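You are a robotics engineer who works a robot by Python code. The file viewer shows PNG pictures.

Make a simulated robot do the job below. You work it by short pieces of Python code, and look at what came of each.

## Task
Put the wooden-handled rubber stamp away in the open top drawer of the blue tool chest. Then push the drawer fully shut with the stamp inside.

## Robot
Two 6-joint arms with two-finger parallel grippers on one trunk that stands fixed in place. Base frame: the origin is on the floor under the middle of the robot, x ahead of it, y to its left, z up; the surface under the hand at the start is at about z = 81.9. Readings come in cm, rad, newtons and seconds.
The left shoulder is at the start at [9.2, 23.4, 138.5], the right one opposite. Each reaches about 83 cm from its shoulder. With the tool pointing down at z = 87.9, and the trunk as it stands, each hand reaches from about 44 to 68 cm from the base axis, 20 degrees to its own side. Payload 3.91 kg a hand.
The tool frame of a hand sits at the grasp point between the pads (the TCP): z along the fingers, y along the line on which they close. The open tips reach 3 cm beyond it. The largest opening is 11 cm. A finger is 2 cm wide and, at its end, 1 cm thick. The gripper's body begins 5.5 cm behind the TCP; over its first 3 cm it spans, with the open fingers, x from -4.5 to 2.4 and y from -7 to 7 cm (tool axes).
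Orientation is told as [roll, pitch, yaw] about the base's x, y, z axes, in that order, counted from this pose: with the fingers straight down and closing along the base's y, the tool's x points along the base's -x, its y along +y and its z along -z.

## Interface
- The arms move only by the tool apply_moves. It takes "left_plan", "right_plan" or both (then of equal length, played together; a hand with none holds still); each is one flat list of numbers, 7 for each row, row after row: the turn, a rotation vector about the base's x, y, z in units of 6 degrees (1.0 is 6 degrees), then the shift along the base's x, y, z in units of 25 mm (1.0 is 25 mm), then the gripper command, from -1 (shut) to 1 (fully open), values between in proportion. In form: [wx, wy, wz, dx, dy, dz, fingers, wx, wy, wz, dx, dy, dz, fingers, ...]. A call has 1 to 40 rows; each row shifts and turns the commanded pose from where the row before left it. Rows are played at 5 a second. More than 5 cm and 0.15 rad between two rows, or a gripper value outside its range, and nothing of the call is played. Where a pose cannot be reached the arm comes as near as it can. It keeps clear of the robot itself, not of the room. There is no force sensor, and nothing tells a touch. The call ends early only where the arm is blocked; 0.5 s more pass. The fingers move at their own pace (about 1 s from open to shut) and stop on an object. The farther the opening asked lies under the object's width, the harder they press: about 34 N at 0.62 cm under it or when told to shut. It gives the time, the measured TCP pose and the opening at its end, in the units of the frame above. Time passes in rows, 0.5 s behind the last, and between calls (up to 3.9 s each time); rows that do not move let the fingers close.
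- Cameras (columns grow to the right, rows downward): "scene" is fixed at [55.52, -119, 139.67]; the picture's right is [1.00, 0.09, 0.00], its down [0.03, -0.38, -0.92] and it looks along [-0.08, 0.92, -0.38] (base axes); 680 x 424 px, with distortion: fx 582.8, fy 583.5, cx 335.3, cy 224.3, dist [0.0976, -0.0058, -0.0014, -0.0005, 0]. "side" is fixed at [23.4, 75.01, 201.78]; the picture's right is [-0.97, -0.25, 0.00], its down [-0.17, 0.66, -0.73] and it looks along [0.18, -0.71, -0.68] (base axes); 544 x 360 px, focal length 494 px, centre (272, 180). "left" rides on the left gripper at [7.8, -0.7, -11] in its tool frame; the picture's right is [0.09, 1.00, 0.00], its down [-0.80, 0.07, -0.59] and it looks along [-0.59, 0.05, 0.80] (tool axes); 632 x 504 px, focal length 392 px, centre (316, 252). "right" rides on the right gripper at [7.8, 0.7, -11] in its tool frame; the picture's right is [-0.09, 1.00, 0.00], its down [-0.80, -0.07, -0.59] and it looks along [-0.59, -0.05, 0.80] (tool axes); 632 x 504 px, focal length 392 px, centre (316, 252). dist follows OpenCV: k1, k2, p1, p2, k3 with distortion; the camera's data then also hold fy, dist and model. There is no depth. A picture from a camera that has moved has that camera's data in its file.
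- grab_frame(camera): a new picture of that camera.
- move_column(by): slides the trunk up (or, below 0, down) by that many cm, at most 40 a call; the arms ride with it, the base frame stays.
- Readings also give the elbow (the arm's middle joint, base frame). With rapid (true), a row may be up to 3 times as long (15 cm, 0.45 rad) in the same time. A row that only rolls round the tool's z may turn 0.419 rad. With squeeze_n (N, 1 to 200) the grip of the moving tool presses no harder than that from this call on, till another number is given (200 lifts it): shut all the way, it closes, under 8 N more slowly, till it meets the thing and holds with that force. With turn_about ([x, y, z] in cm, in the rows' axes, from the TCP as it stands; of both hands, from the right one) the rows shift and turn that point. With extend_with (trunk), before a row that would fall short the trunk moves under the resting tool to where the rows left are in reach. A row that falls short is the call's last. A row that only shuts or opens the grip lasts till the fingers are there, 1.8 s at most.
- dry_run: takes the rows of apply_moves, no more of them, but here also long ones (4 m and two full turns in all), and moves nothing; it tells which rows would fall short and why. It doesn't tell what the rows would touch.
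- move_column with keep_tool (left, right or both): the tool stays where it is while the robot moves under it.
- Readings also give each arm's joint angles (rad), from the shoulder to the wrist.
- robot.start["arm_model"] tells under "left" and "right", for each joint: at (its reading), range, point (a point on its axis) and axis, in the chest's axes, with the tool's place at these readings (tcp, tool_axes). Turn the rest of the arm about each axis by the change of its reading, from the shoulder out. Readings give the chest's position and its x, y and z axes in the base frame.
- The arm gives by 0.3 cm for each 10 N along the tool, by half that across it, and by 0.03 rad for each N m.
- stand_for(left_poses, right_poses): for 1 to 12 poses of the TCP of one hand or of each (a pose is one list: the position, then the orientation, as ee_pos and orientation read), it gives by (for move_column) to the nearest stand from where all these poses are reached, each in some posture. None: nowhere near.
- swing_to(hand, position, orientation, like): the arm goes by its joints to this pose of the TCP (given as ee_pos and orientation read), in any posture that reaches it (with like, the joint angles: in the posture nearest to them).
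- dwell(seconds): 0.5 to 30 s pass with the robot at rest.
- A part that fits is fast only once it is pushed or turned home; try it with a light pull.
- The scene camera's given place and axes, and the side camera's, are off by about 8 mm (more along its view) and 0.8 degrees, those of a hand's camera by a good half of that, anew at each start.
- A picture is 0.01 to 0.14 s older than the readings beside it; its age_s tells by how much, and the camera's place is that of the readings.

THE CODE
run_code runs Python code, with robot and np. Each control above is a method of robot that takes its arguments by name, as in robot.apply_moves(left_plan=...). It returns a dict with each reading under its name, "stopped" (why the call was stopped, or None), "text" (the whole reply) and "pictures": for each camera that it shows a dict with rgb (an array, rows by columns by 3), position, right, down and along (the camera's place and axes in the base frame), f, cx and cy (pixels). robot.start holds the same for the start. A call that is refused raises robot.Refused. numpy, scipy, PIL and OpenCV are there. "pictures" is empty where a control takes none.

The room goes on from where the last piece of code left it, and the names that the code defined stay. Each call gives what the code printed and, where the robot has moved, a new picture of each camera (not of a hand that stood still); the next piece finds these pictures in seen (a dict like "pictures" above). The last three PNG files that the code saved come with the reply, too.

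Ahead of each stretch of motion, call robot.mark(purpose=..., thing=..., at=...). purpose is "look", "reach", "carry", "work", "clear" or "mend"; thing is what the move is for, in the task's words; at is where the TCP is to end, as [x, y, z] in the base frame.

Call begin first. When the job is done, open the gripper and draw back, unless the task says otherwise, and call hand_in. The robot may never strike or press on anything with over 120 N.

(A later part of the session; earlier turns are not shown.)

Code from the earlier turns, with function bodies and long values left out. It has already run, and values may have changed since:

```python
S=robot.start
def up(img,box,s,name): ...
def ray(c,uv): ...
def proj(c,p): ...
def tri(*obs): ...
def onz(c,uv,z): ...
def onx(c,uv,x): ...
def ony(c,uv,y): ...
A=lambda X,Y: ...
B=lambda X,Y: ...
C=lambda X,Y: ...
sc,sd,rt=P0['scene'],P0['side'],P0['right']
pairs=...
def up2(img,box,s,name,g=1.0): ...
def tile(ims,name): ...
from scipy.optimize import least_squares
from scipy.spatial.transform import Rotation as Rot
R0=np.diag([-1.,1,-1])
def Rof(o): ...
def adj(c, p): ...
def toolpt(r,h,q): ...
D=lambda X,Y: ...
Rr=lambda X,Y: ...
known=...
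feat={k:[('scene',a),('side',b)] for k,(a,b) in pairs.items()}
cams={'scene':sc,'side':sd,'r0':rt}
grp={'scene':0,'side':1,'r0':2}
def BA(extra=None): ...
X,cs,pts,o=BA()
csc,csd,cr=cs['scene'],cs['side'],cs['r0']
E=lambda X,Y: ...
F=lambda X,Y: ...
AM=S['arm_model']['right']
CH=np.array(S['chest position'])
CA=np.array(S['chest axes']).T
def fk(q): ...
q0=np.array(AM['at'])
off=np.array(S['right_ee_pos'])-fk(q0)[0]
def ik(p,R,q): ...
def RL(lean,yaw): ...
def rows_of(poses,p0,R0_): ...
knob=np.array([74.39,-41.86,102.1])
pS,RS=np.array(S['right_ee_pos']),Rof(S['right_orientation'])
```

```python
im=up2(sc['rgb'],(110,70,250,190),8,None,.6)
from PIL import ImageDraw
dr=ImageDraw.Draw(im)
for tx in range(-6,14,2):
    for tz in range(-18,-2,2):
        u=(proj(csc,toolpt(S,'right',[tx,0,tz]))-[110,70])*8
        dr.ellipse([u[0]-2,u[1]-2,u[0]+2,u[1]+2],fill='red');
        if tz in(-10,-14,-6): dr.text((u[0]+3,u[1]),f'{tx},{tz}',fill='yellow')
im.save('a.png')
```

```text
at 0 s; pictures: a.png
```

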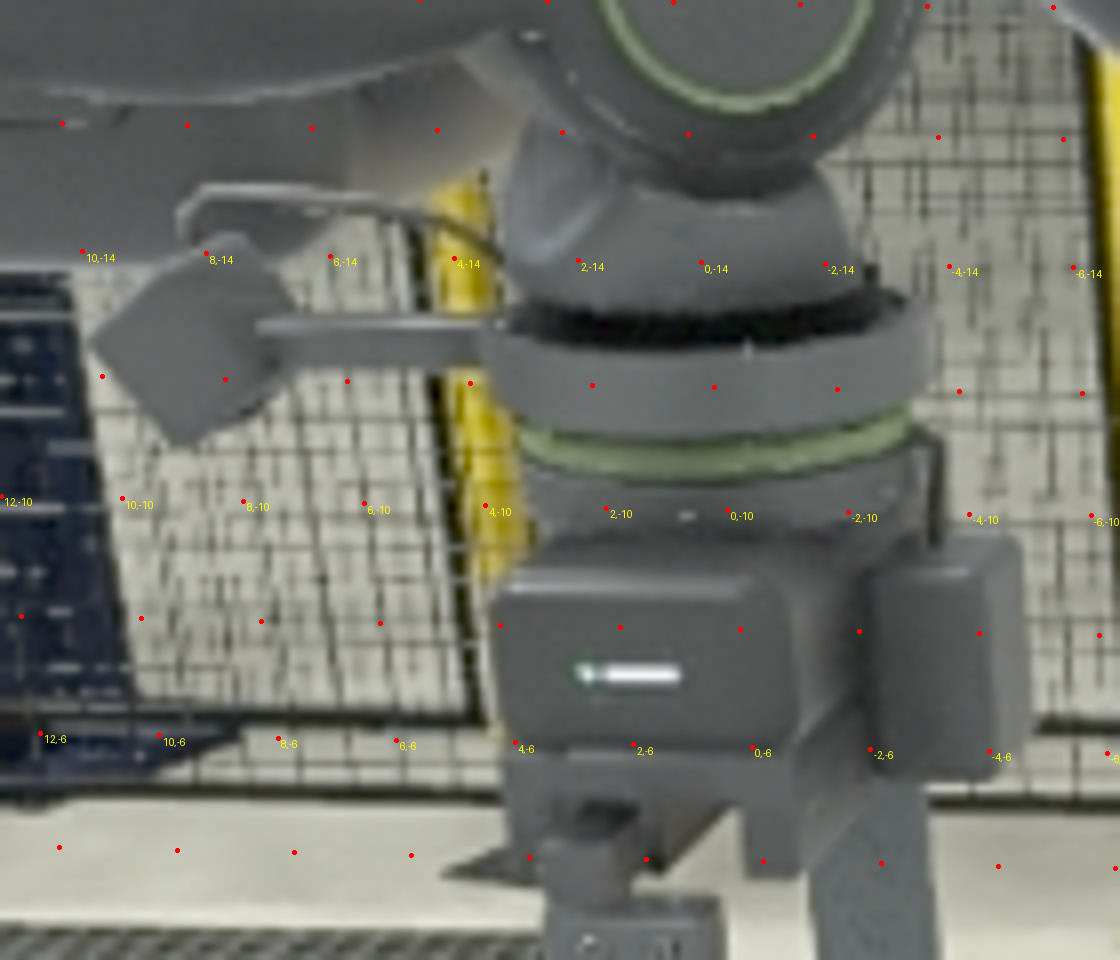

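```python
from scipy.interpolate import CubicSpline, PchipInterpolator
from scipy.spatial.transform import Slerp
def ease(n,a=.3):
    t=(np.arange(200*n)+.5)/(200*n)
    v=np.minimum(1,np.minimum(t,1-t)/a); v=np.sin(v*np.pi/2)**1.0
    s=np.r_[0,np.cumsum(v)];s/=s[-1]
    return s[200::200]
def path(wps,n,a=.3):
    # wps: list of (p,R,g); smooth path by arc length
    P=np.array([w[0] for w in wps],float)
    d=np.r_[0,np.cumsum(np.linalg.norm(np.diff(P,axis=0),axis=1))]
    sp=PchipInterpolator(d,P) if len(P)>2 else (lambda u: P[0]+np.outer(np.atleast_1d(u)/d[-1],P[1]-P[0]))
    uu=np.linspace(0,d[-1],600);L=np.r_[0,np.cumsum(np.linalg.norm(np.diff(sp(uu),axis=0),axis=1))]
    us=np.clip(np.interp(ease(n,a)*L[-1],L,uu),0,d[-1])
    sl=Slerp(d,Rot.from_matrix([w[1] for w in wps]))
    return [(sp(np.array([u]))[0],sl(u).as_matrix(),float(np.interp(u,d,[w[2] for w in wps]))) for u in us]
gw=lambda w: 2*w/11-1
cur={'p':pS.copy(),'R':RS.copy()}
def show(poses):
    for p,R,g in poses: print(p.round(2),'tip',(p+3*R[:,2]).round(1),round(g,2))
def go(poses,**k):
    rows=rows_of(poses,cur['p'],cur['R'])
    r=robot.apply_moves(right_plan=rows,**k)
    cur['p'],cur['R']=np.array(poses[-1][0],float),poses[-1][1]
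    print(r['stopped'],r['t'],r['right_ee_pos'],r['right_orientation'],r['right_grip_width'],'cmd',cur['p'].round(2),r['right_joint angles'],r['chest position'])
    return r
def dry(poses):
    print(robot.dry_run(right_plan=rows_of(poses,cur['p'],cur['R']))['text'][:500])
RG=RL(20,-7);pG=knob-1.2*RG[:,2];pP=pG-7*RG[:,2]
print(ik(pG,RG,[.9,.44,0,.6,.3,-1.2,.1]))
ps=path([(pS,RS,1),(np.array([58,-42.3,112.6]),RL(14,-5),gw(7.5)),(pP,RG,gw(6.5))],14)
show(ps)
d=robot.dry_run(right_plan=rows_of(ps+[(pG,RG,gw(6.5))],pS,RS));print(d['text'][:300])
if 'every row is in reach' in d['text']:
    robot.mark(purpose='reach',thing='wooden-handled rubber stamp',at=[float(x) for x in pG.round(1)])
    r1=go(ps)
```

```text
(array([ 0.96886009,  0.45739226,  0.        ,  0.53785886,  0.38621885,
       -1.21424851, -0.067727  ]), np.float64(2.792440751903007e-12))
[ 33.16 -44.79 112.34] tip [ 33.2 -44.8 109.3] 0.98
[ 35.06 -44.55 112.4 ] tip [ 35.1 -44.5 109.4] 0.94
[ 37.93 -44.2  112.46] tip [ 38.1 -44.2 109.5] 0.87
[ 41.38 -43.81 112.52] tip [ 41.6 -43.8 109.5] 0.78
[ 44.98 -43.43 112.56] tip [ 45.3 -43.5 109.6] 0.69
[ 48.58 -43.08 112.59] tip [ 49.  -43.1 109.6] 0.6
[ 52.18 -42.76 112.6 ] tip [ 52.7 -42.8 109.6] 0.51
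[ 55.79 -42.46 112.6 ] tip [ 56.4 -42.5 109.7] 0.42
[ 59.39 -42.2  112.55] tip [ 60.1 -42.3 109.7] 0.35
[ 62.97 -41.97 112.08] tip [ 63.8 -42.1 109.2] 0.3
[ 66.35 -41.77 111.3 ] tip [ 67.3 -41.9 108.4] 0.25
[ 69.13 -41.63 110.52] tip [ 70.1 -41.7 107.7] 0.22
[ 70.96 -41.55 109.99] tip [ 72.  -41.7 107.2] 0.19
[ 71.61 -41.52 109.81] tip [ 72.6 -41.6 107. ] 0.18
every row is in reach
None 3.6 [71.71, -41.42, 109.74] [-0.004, -0.346, -0.12] 6.61 cmd [ 71.61 -41.52 109.81] [0.867, 0.515, 0.0, 0.958, 0.417, -1.518, 0.033] [0.75, -0.04, 137.95]
at 4 s; pictures: scene, right, side
```

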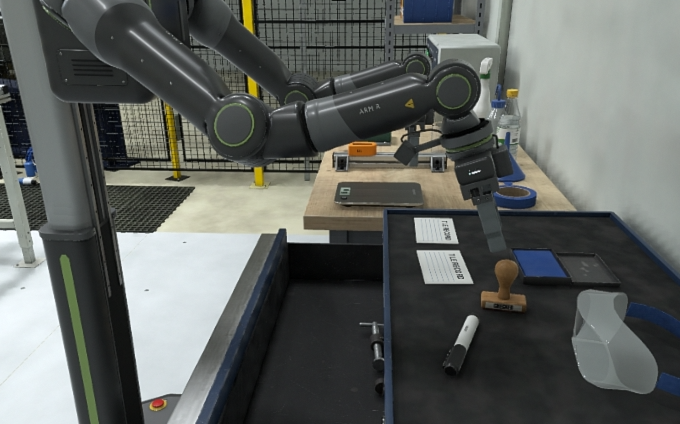

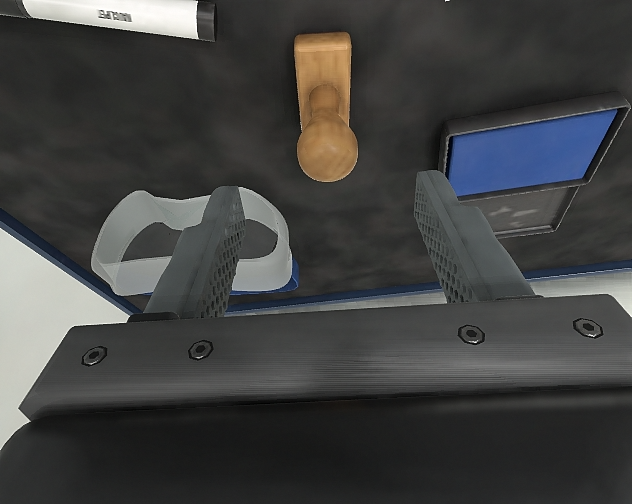

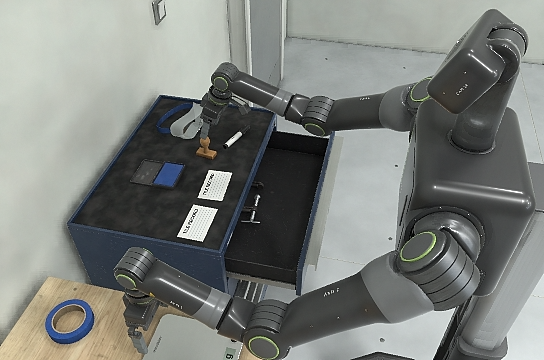

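```python
P1=dict(seen)
hc=lambda c: adj(c,X[12:18])
c1=hc(P1['right'])
print(proj(c1,knob),tri((c1,(327.5,151.5)),(csc,E(498,300)),(csd,F(400,335))))
print('finger',proj(csc,toolpt(r1,'right',[0,-4.3,3])),proj(csd,toolpt(r1,'right',[0,4.3,3])))
for q in ([1,-3.3,3],[1,3.3,3]): print(proj(c1,toolpt(r1,'right',q)))
print('base top near corners',onz(c1,(296,40),97.7),onz(c1,(350,38),97.7))
tile([up2(P1['scene']['rgb'],(460,200,540,320),8,None,.7),up2(P1['right']['rgb'],(260,20,400,210),5,None)],'a.png')
```

```text
[326.02589939 150.29889981] (array([ 74.4 , -41.82, 102.14]), [0.05, 0.04, 0.02])
finger [499.10500403 250.5168057 ] [202.20069587 138.37978381]
[247.34487489 184.22309693]
[412.7075784  171.49489504]
base top near corners [ 70.83 -42.59  97.7 ] [ 71.31 -39.9   97.7 ]
at 4 s; pictures: a.png
```

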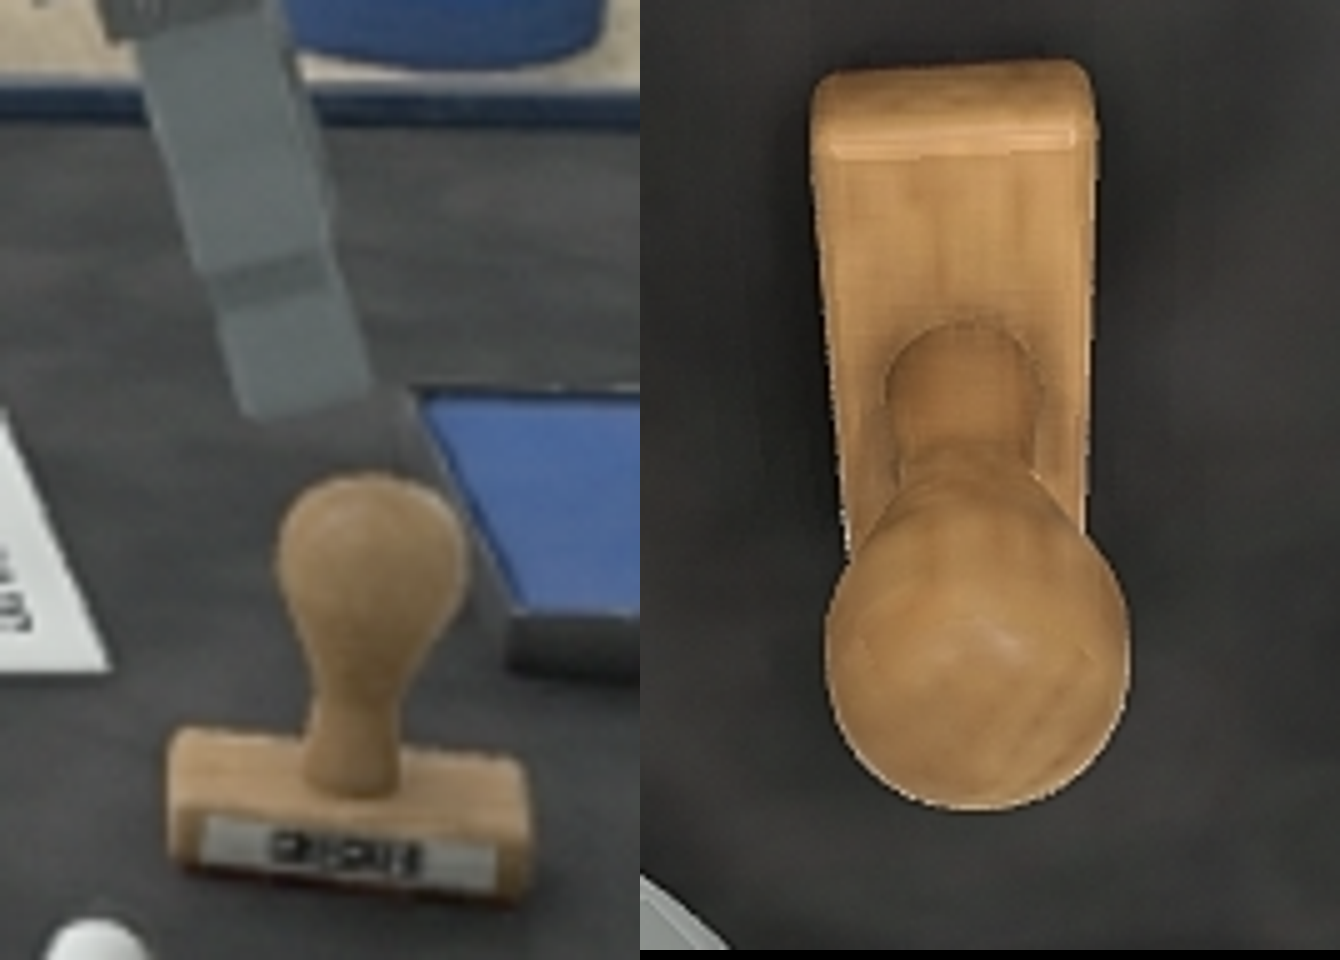

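```python
pG=np.array([74.35,-41.88,102.15])-1.2*RG[:,2]
ps=path([(cur['p'],RG,gw(6.5)),(pG,RG,gw(5.5))],6,.45)
ps+= [(pG,RG,gw(5.5)),(pG,RG,-1)]
r2=go(ps,squeeze_n=25)
```

```text
None 7.8 [74.01, -41.87, 103.07] [0.0, -0.349, -0.119] 2.99 cmd [ 73.94 -41.83 103.28] [0.953, 0.464, 0.0, 0.572, 0.393, -1.227, -0.068] [0.76, -0.05, 137.95]
at 8 s; pictures: scene, right, side
```

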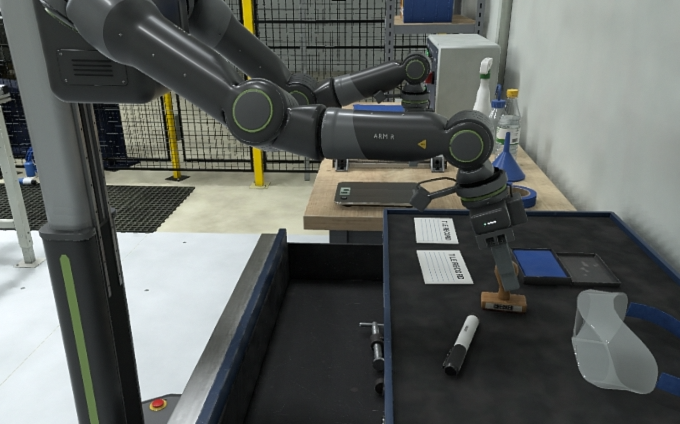

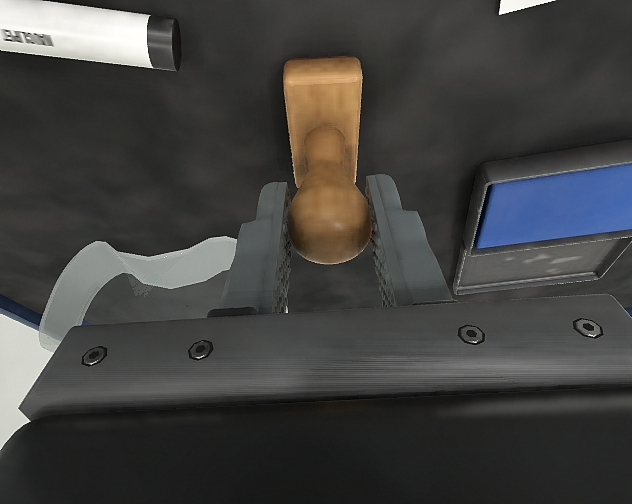

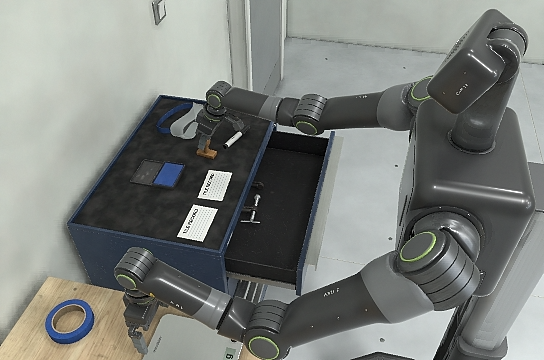

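```python
P2=dict(seen)
RD=RL(20,0)
pD=np.array([46.2,-39.0,88.7])
ps=path([(cur['p'],RG,-1),([73.3,-41.8,107.0],RG,-1),([67,-41.3,109],RL(20,-6),-1),([54,-40,108.3],RL(20,-3),-1),([47.3,-39.2,102],RL(20,-.5),-1),(pD+[0,0,7],RD,-1),(pD+[0,0,2.5],RD,-1)],20,.25)
show(ps)
d=robot.dry_run(right_plan=rows_of(ps+[(pD,RD,-1)],cur['p'],cur['R']));print(d['text'][:300])
if 'every row is in reach' in d['text']:
    robot.mark(purpose='carry',thing='wooden-handled rubber stamp',at=[float(x) for x in pD])
    r3=go(ps)
```

```text
[ 73.94 -41.83 103.7 ] tip [ 75.  -42.  100.9] -1.0
[ 73.84 -41.83 104.91] tip [ 74.9 -42.  102.1] -1.0
[ 73.41 -41.81 106.76] tip [ 74.4 -41.9 103.9] -1.0
[ 71.54 -41.67 108.13] tip [ 72.6 -41.8 105.3] -1.0
[ 68.98 -41.47 108.81] tip [ 70.  -41.6 106. ] -1.0
[ 66.3  -41.24 109.  ] tip [ 67.3 -41.3 106.2] -1.0
[ 63.61 -40.99 108.95] tip [ 64.6 -41.1 106.1] -1.0
[ 60.93 -40.73 108.85] tip [ 62.  -40.8 106. ] -1.0
[ 58.25 -40.46 108.7 ] tip [ 59.3 -40.5 105.9] -1.0
[ 55.57 -40.17 108.48] tip [ 56.6 -40.2 105.7] -1.0
[ 52.94 -39.88 108.01] tip [ 54.  -39.9 105.2] -1.0
[ 50.68 -39.62 106.58] tip [ 51.7 -39.7 103.8] -1.0
[ 48.81 -39.4  104.65] tip [ 49.8 -39.4 101.8] -1.0
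[ 47.43 -39.22 102.35] tip [ 48.5 -39.2  99.5] -1.0
[ 46.69 -39.09  99.76] tip [ 47.7 -39.1  96.9] -1.0
[ 46.27 -39.01  97.14] tip [ 47.3 -39.   94.3] -1.0
[ 46.2  -39.    94.74] tip [ 47.2 -39.   91.9] -1.0
[ 46.2  -39.    92.84] tip [ 47.2 -39.   90. ] -1.0
[ 46.2  -39.    91.62] tip [ 47.2 -39.   88.8] -1.0
[ 46.2 -39.   91.2] tip [ 47.2 -39.   88.4] -1.0
every row is in reach
None 12.7 [46.12, -38.89, 91.32] [0.002, -0.347, 0.001] 2.99 cmd [ 46.2 -39.   91.2] [0.005, 0.494, 0.0, 1.721, 0.476, -1.36, 0.072] [0.44, -0.16, 138.01]
at 13 s; pictures: scene, right, side
```

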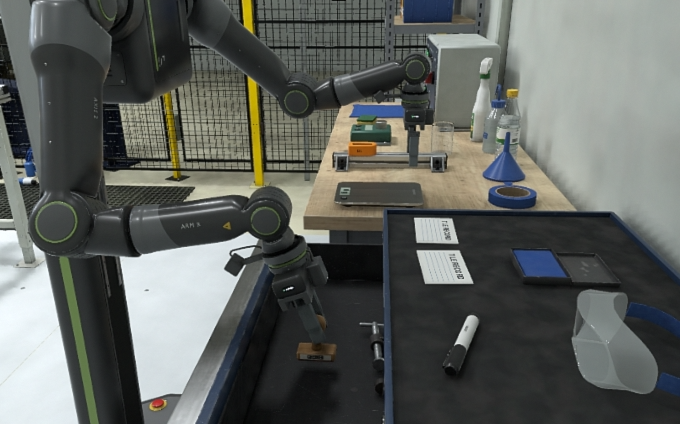

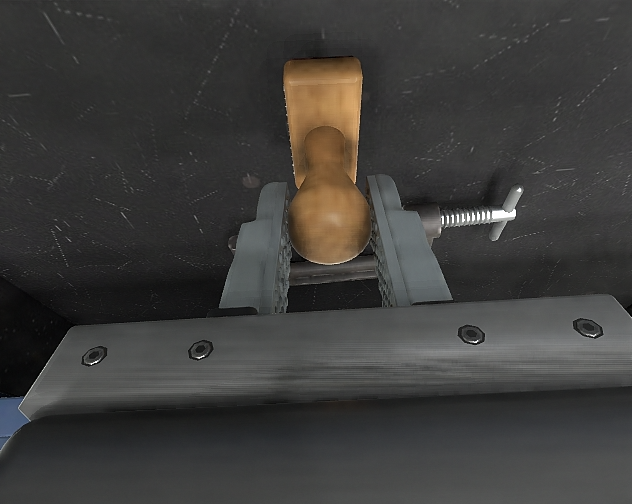

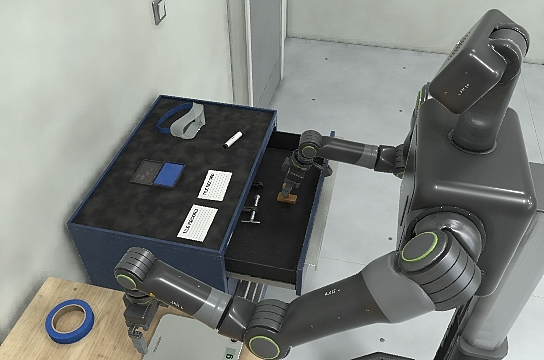

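```python
P3=dict(seen);c3=hc(P3['right'])
print('spot',tri((c3,(251,181)),(csc,C(857,838)),(csd,D(432,553)),(cr,Rr(680,460))), tri((c3,(251,181)),(csc,C(857,838))))
print('T end',tri((c3,(519,188)),(csc,A(80,575)),(csd,B(650,712))))
print('stamp bottom z now',r3['right_ee_pos'][2]-(r2['right_ee_pos'][2]-96.17))
up2(P3['scene']['rgb'],(200,220,400,424),5,'a.png',.6)
```

```text
spot (array([ 52.68, -43.86,  81.7 ]), [0.08, 0.03, 0.11, 0.05]) (array([ 52.65, -43.81,  81.67]), [0.03, 0.03])
T end (array([ 52.94, -27.78,  83.62]), [0.03, 0.08, 0.08])
stamp bottom z now 84.42
at 13 s; pictures: a.png
```

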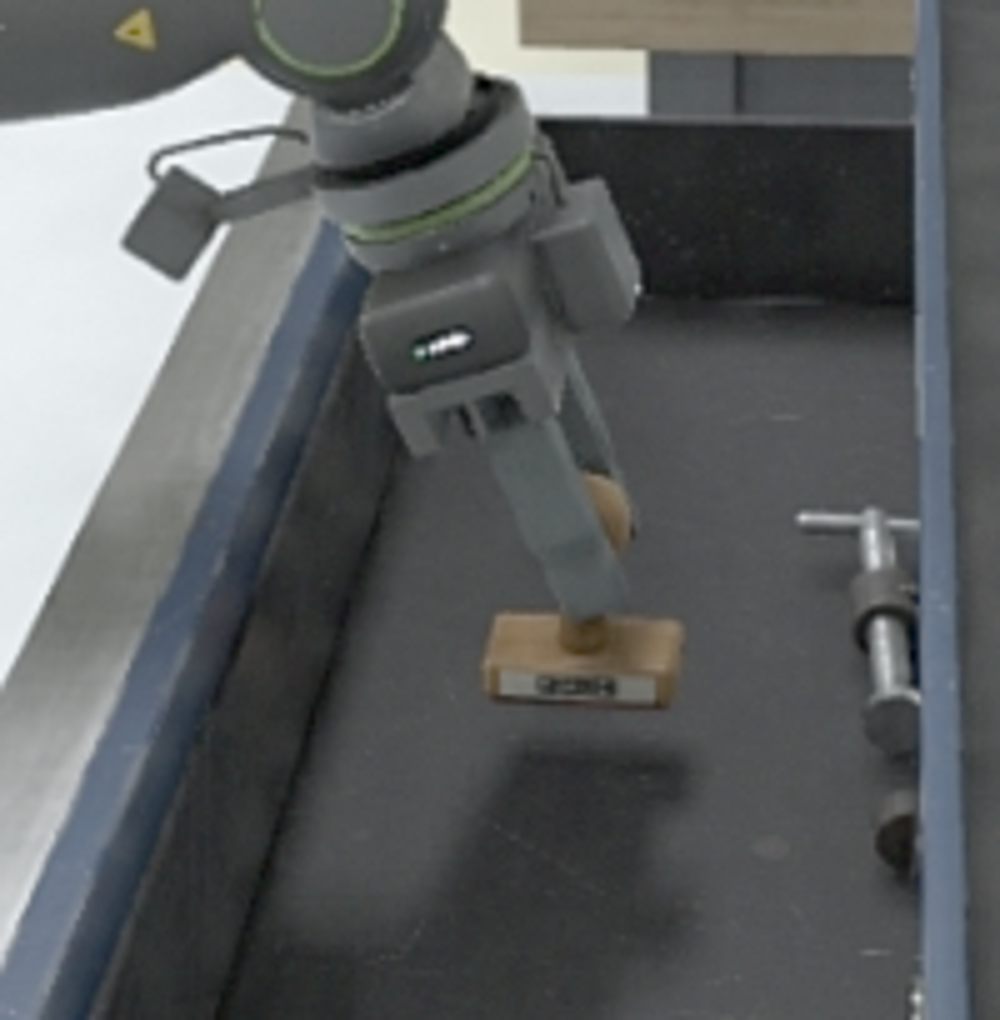

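```python
pD=cur['p']-[0,0,2.85]
r4=go(path([(cur['p'],RD,-1),(pD,RD,-1)],5,.45))
```

```text
None 14.0 [46.05, -38.73, 88.98] [-0.005, -0.353, 0.005] 2.99 cmd [ 46.2  -39.    88.35] [0.003, 0.456, 0.0, 1.648, 0.442, -1.288, 0.031] [0.36, 0.0, 137.92]
at 14 s; pictures: scene, right, side
```

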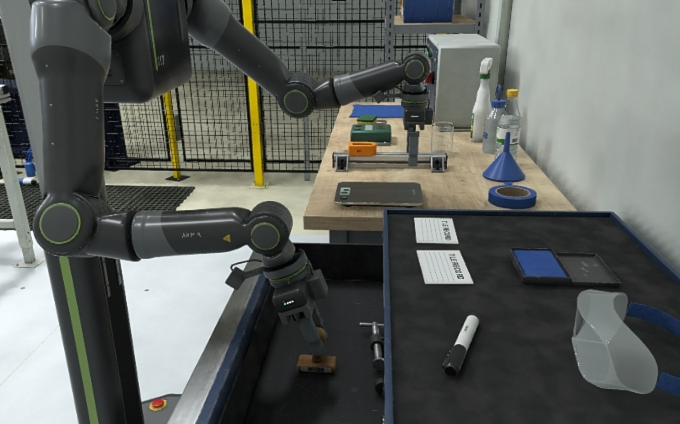

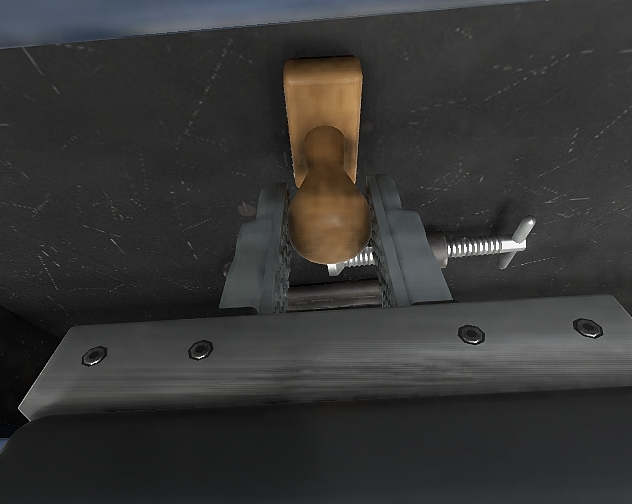

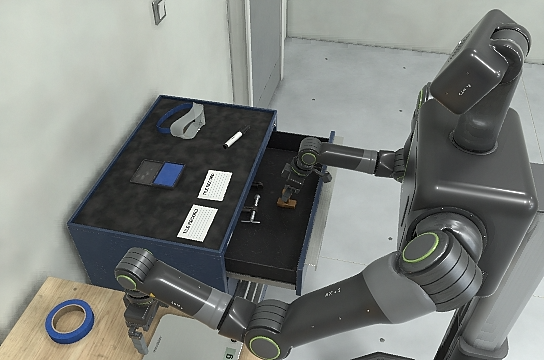

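```python
P4=dict(seen)
pr=cur['p']+[0,0,.4]
rel=[(pr,RD,-1),(pr,RD,gw(6))]
pH=np.array([27.3,-37.5,94.0])
arc=path([(pr,RD,gw(6)),([44.6,-38.9,94.5],RD,gw(6)),([41,-38.6,99.3],RD,gw(4)),([34,-38,100.2],RD,gw(1)),([28.2,-37.6,98.3],RD,-1),(pH,RD,-1)],14,.3)
show(arc)
d=robot.dry_run(right_plan=rows_of(rel+arc+[(pH+[12,0,0],RD,-1),(pH+[25,0,0],RD,-1)],cur['p'],cur['R']));print(d['text'][:300])
q=r4['right_joint angles']
for p in (arc[7][0],pH,pH+[25,0,0]):
    q,e=ik(p,RD,q);print(q.round(2),round(e,2),fk(q)[2][3].round(0))
```

```text
[ 46.14 -39.    89.25] tip [ 47.2 -39.   86.4] 0.09
[ 45.88 -38.99  90.67] tip [ 46.9 -39.   87.9] 0.09
[ 45.27 -38.95  92.77] tip [ 46.3 -38.9  90. ] 0.09
[ 44.29 -38.88  95.21] tip [ 45.3 -38.9  92.4] 0.04
[ 42.94 -38.77  97.58] tip [ 44.  -38.8  94.8] -0.1
[ 40.91 -38.59  99.33] tip [ 41.9 -38.6  96.5] -0.28
[ 38.25 -38.36  99.87] tip [ 39.3 -38.4  97.1] -0.51
[ 35.54 -38.12 100.15] tip [ 36.6 -38.1  97.3] -0.7
[ 32.81 -37.91 100.11] tip [ 33.8 -37.9  97.3] -0.85
[ 30.17 -37.74  99.47] tip [ 31.2 -37.7  96.7] -0.92
[ 28.05 -37.58  98.04] tip [ 29.1 -37.6  95.2] -1.0
[ 27.45 -37.52  95.94] tip [ 28.5 -37.5  93.1] -1.0
[ 27.31 -37.5   94.51] tip [ 28.3 -37.5  91.7] -1.0
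[ 27.3 -37.5  94. ] tip [ 28.3 -37.5  91.2] -1.0
every row is in reach
[-0.26  0.74  0.    2.22  0.62 -1.48  0.37] 0.0 [  1. -47. 113.]
[-0.54  0.62  0.    2.22  0.47 -1.25  0.24] 0.0 [ -8. -43. 113.]
[ 0.19  0.44  0.    1.61  0.43 -1.44  0.07] 0.0 [ 17. -38. 107.]
at 14 s; pictures: scene, side
```

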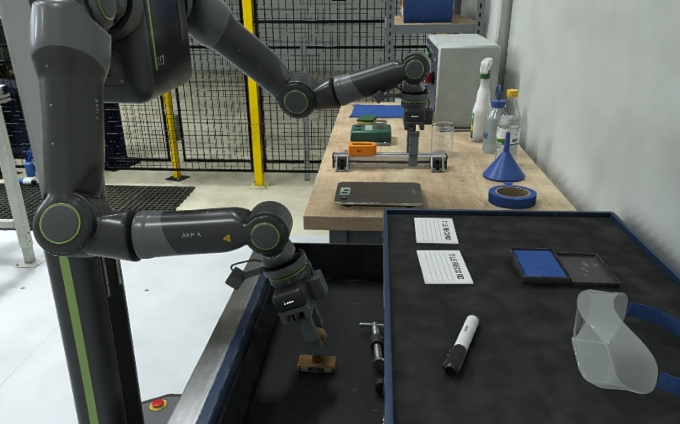

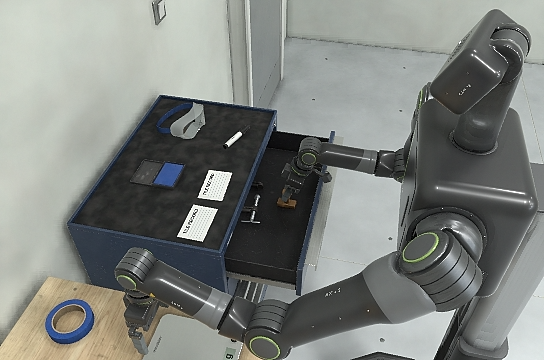

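```python
pU=np.array([43.9,-38.85,96.2])
robot.mark(purpose='clear',thing='wooden-handled rubber stamp',at=[float(x) for x in pU])
r5=go(rel+path([(pr,RD,gw(6)),([45.5,-38.95,92],RD,gw(6)),(pU,RD,gw(6))],5,.4))
P5=r5['pictures']
robot.mark(purpose='reach',thing='top drawer of the blue tool chest',at=[float(x) for x in pH])
r6=go(path([(pU,RD,gw(6)),([40.5,-38.6,99.2],RD,gw(4)),([34,-38,100.0],RD,gw(1)),([28.2,-37.6,98.2],RD,-1),(pH,RD,-1)],11,.3))
```

```text
None 16.4 [43.65, -38.68, 96.21] [-0.004, -0.354, -0.004] 5.99 cmd [ 43.9  -38.85  96.2 ] [-0.044, 0.579, 0.0, 1.925, 0.529, -1.475, 0.185] [0.52, -0.14, 137.9]
None 19.0 [26.97, -37.37, 94.17] [-0.001, -0.352, 0.0] 0.0 cmd [ 27.3 -37.5  94. ] [-0.553, 0.623, 0.0, 2.224, 0.473, -1.234, 0.246] [0.46, -0.16, 137.93]
at 19 s; pictures: scene, right, side
```

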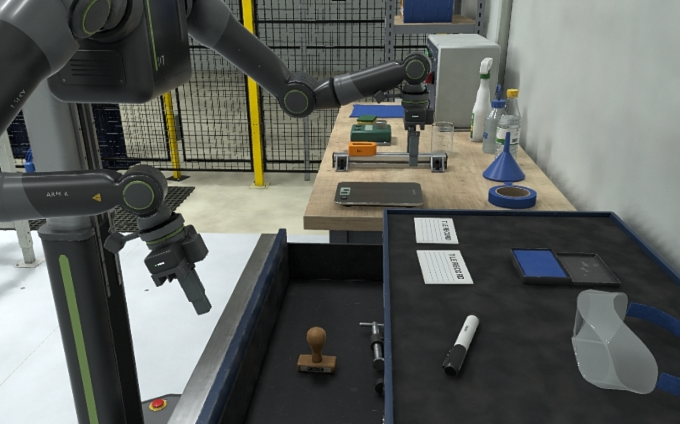

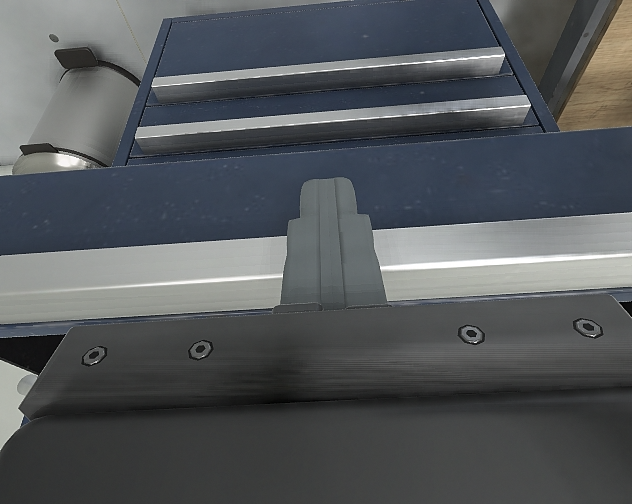

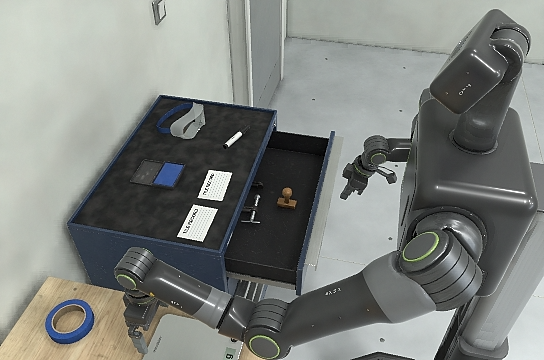

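```python
P6=dict(seen);c6=hc(P6['right'])
for v in [(450,223),(450,260),(450,265),(200,242),(200,280),(200,285)]: print(v,onx(c6,v,31.8))
print('handle/front joint',onx(c6,(450,294),35.1),'front bottom',onx(c6,(450,139),35.1),onx(c6,(200,161),35.1))
print('stamp knob',tri((csc,(316.5,337)),(csd,(287,192))), 'top',ony(csc,(316.5,326.5),-38.6))
up2(P6['right']['rgb'],(100,0,600,330),3,'a.png',.8)
up2(P6['side']['rgb'],(200,220,330,330),9,'b.png',.6)
up2(P6['side']['rgb'],(240,95,350,165),10,'c.png',.6)
```

```text
(450, 223) [ 31.8  -31.6   90.09]
(450, 260) [ 31.8  -32.05  92.22]
(450, 265) [ 31.8  -32.11  92.49]
(200, 242) [ 31.8  -44.26  90.16]
(200, 280) [ 31.8  -43.96  92.41]
(200, 285) [ 31.8  -43.92  92.68]
handle/front joint [ 35.1  -31.42  92.37] front bottom [ 35.1  -28.89  80.48] [ 35.1  -46.65  80.64]
stamp knob (array([ 46.43, -39.04,  87.9 ]), [0.07, 0.07]) top [ 46.35 -38.6   89.57]
at 19 s; pictures: a.png, b.png, c.png
```

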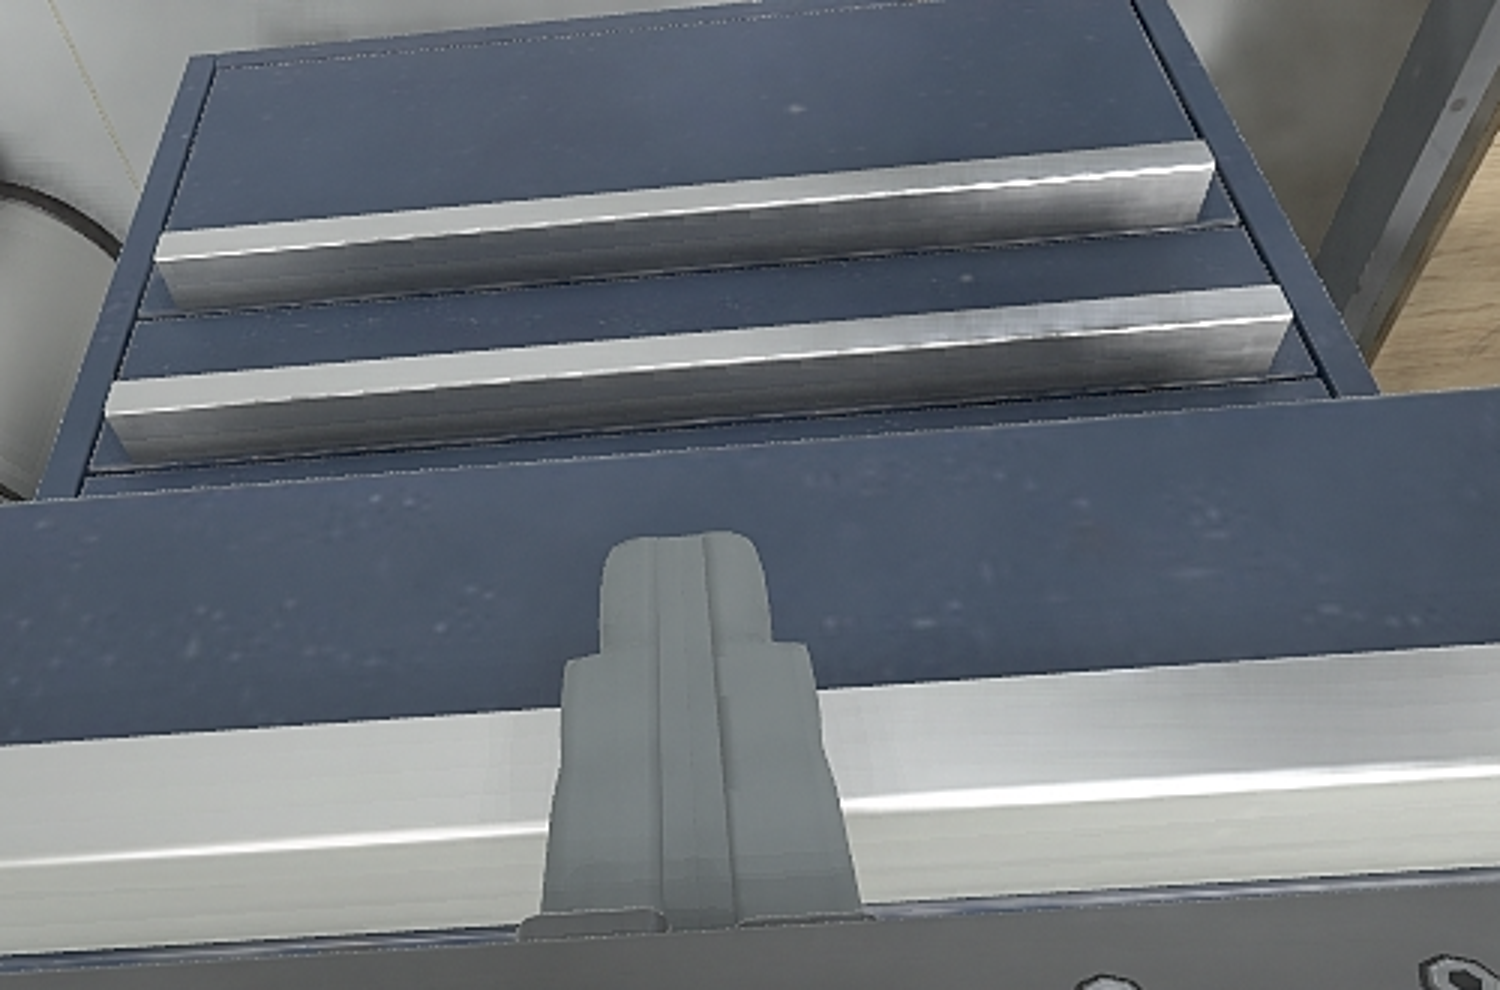

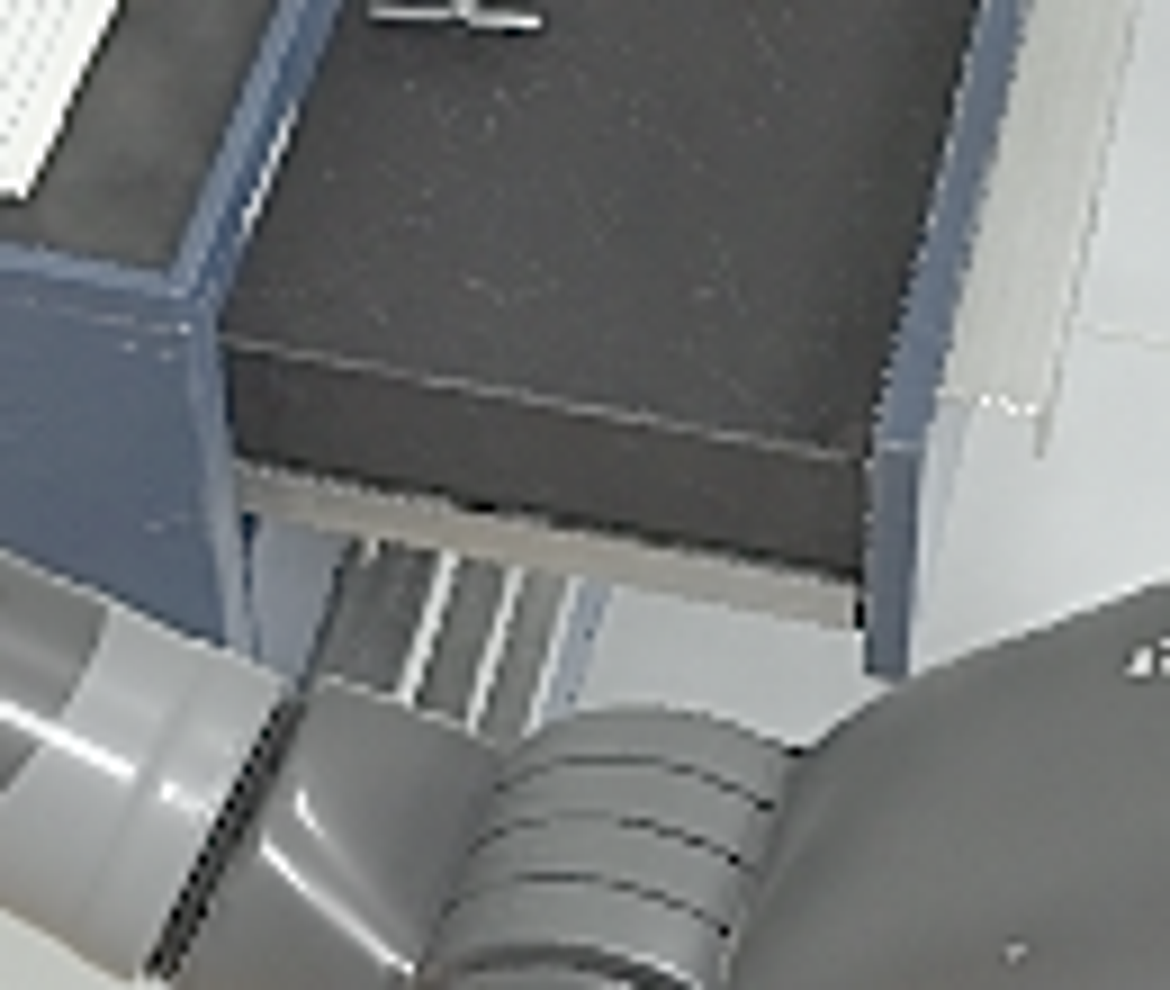

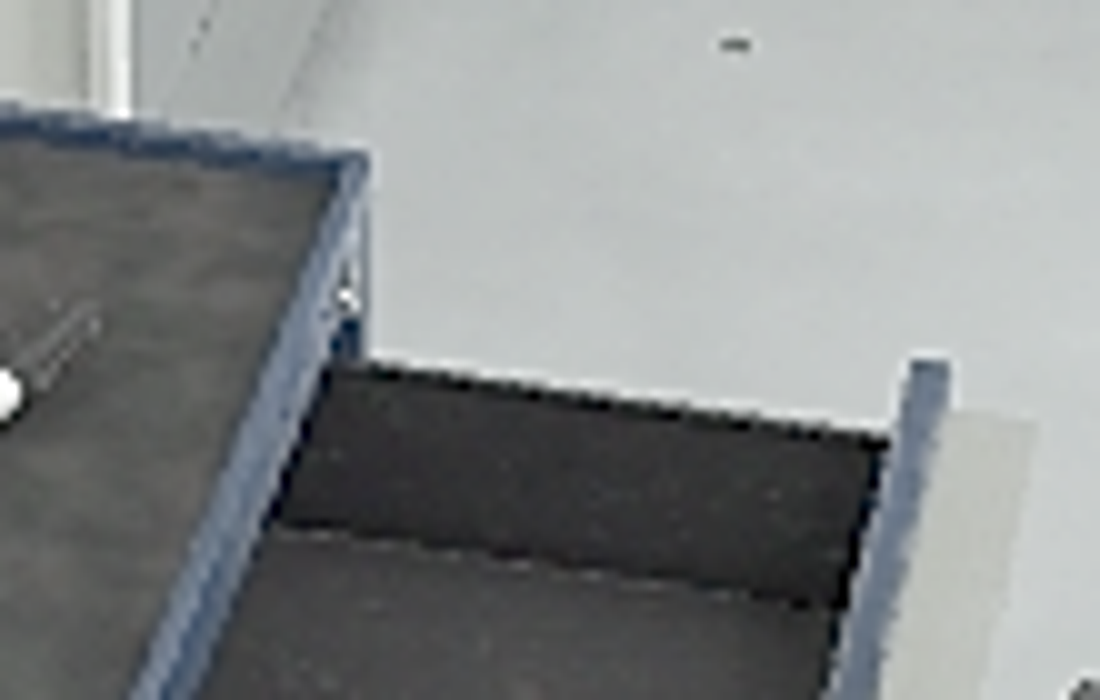

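```python
st=np.array([.4,.8,.9,.9,1.0,1.3,1.6,1.8,1.8,1.8,1.8,1.8,1.8,1.6,1.3,1.0,.7,.4,.2]);st*= (50.4-27.3)/st.sum()
xs=27.3+np.cumsum(st)
ps=[(np.array([x,-37.5,94.0-.35*min(1,(x-27.3)/2)]),RD,-1) for x in xs]
robot.mark(purpose='work',thing='top drawer of the blue tool chest',at=[51.8,-37.5,93.7])
r7=go(ps)
```

```text
None 23.7 [50.18, -37.37, 93.64] [-0.001, -0.352, 0.0] 0.0 cmd [ 50.4  -37.5   93.65] [0.126, 0.456, 0.0, 1.684, 0.435, -1.44, 0.082] [0.64, -0.15, 137.95]
at 24 s; pictures: scene, right, side
```

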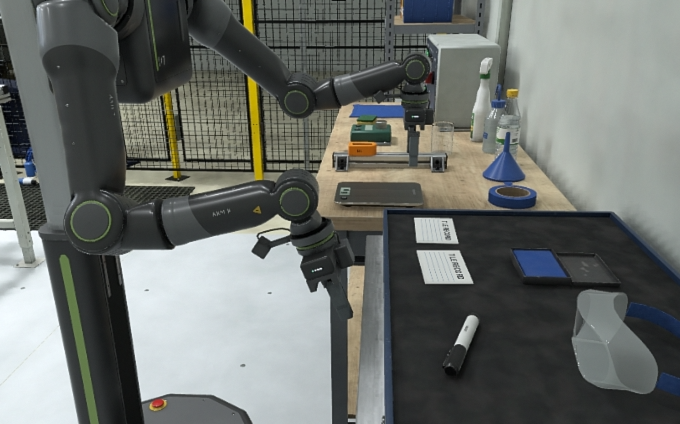

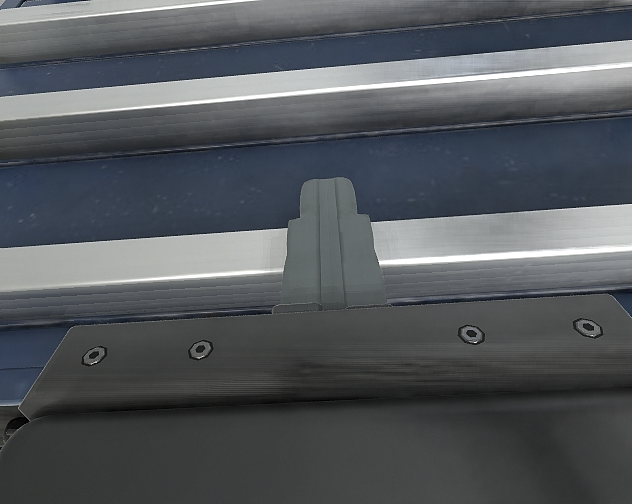

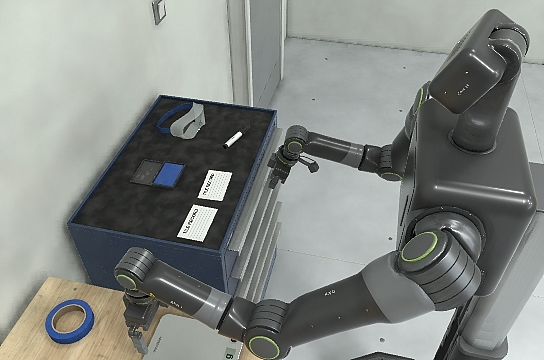

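```python
P7=dict(seen);c7=hc(P7['right'])
up2(P7['scene']['rgb'],(310,200,410,424),5,'a.png',.6)
up2(P7['side']['rgb'],(200,220,300,330),10,'b.png',.6)
up2(P7['right']['rgb'],(0,0,632,420),2,'c.png',.7)
print('handle corner',onz(csc,(366,236),92.55), onz(csc,(361,400),92.55))
```

```text
handle corner [53.51 -8.16 92.55] [ 54.19 -59.79  92.55]
at 24 s; pictures: a.png, b.png, c.png
```

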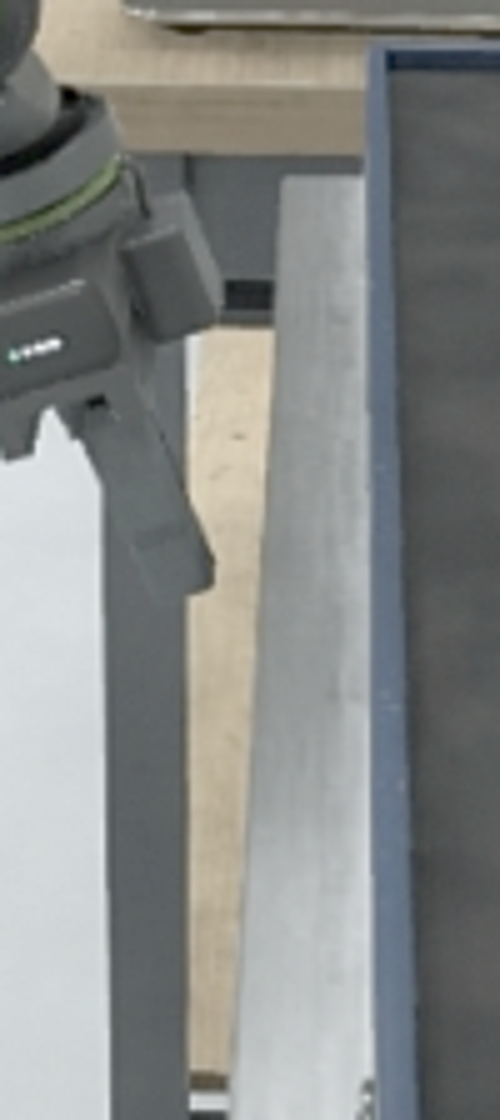

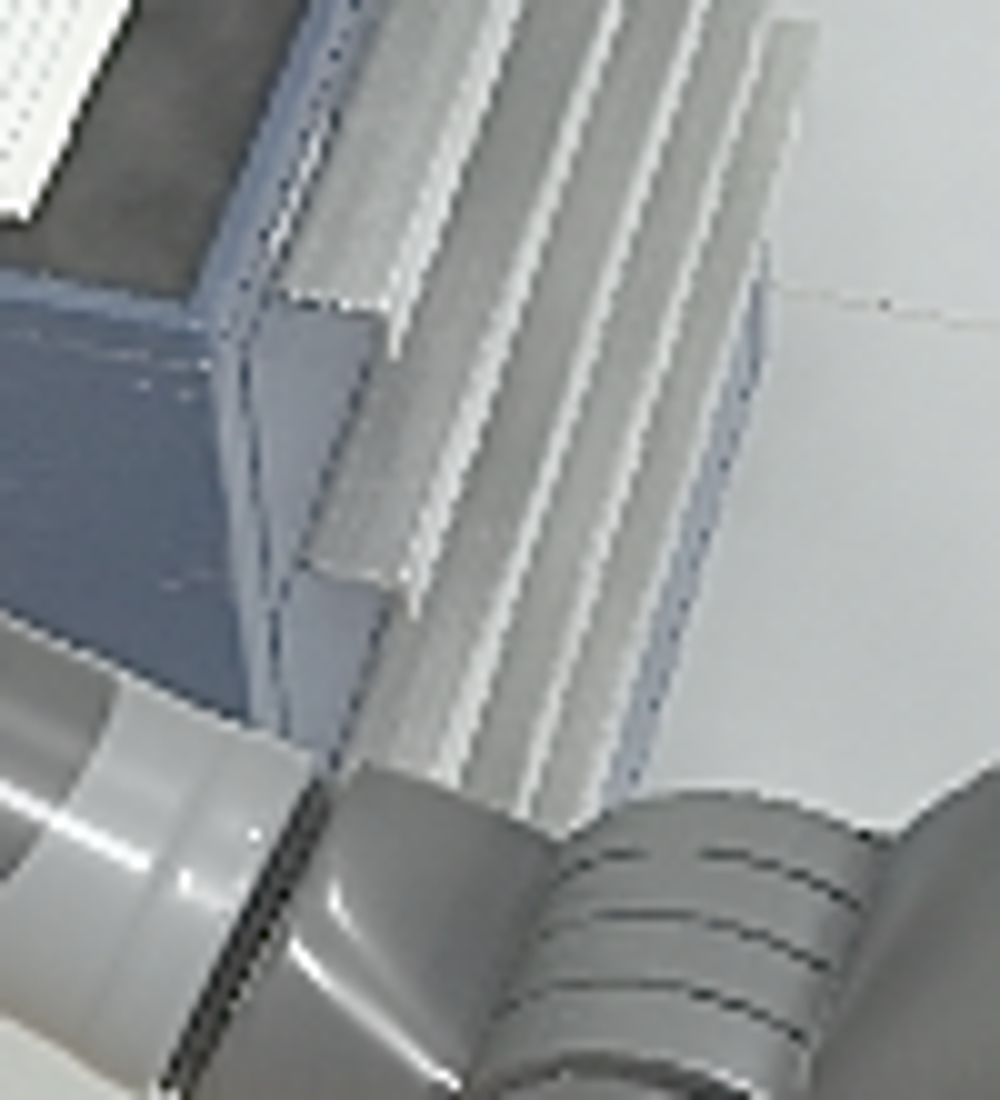

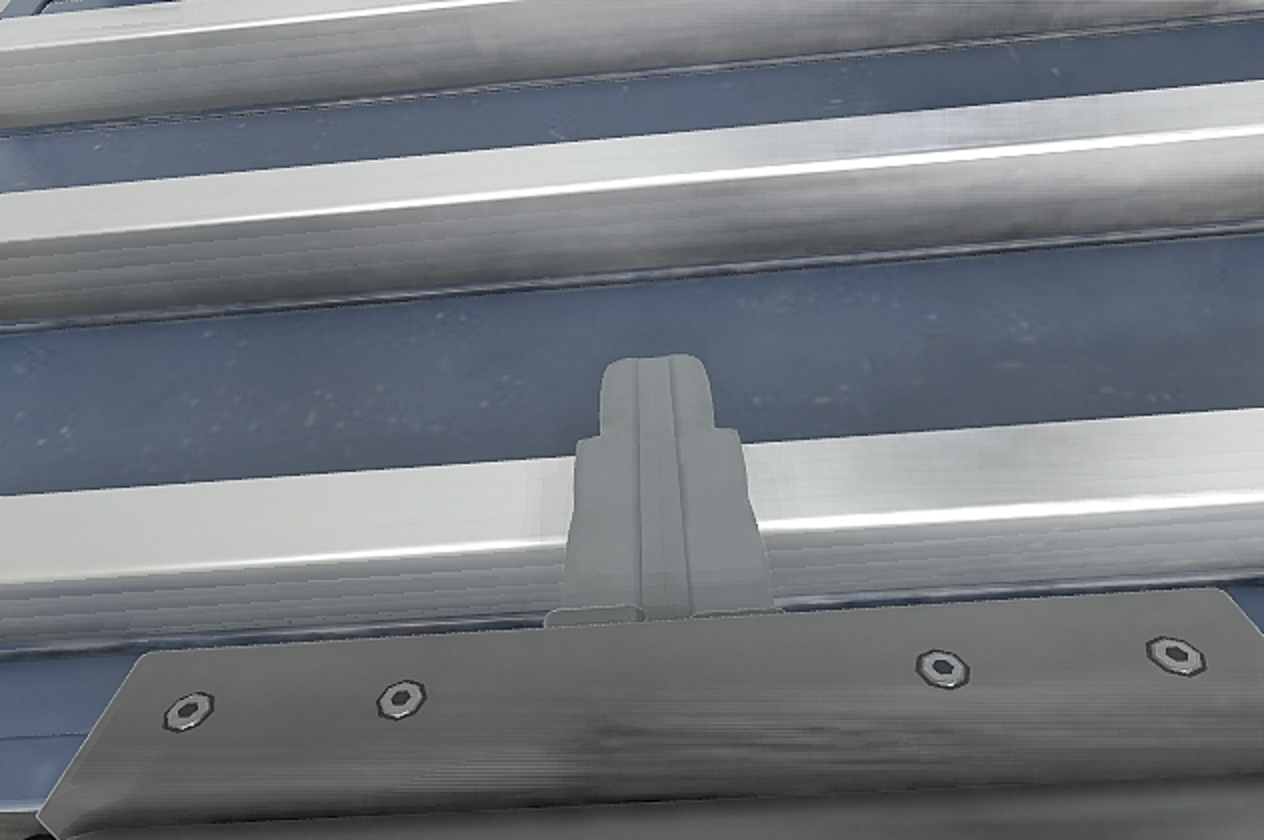

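```python
r8=go(path([(cur['p'],RD,-1),(cur['p']+[1.8,0,0],RD,-1)],4,.4))
P8=r8['pictures']
```

```text
None 24.9 [51.62, -37.37, 93.61] [0.001, -0.347, -0.002] 0.0 cmd [ 52.2  -37.5   93.65] [0.173, 0.443, 0.0, 1.625, 0.428, -1.438, 0.066] [0.34, -0.03, 138.0]
at 25 s; pictures: scene, right, side
```

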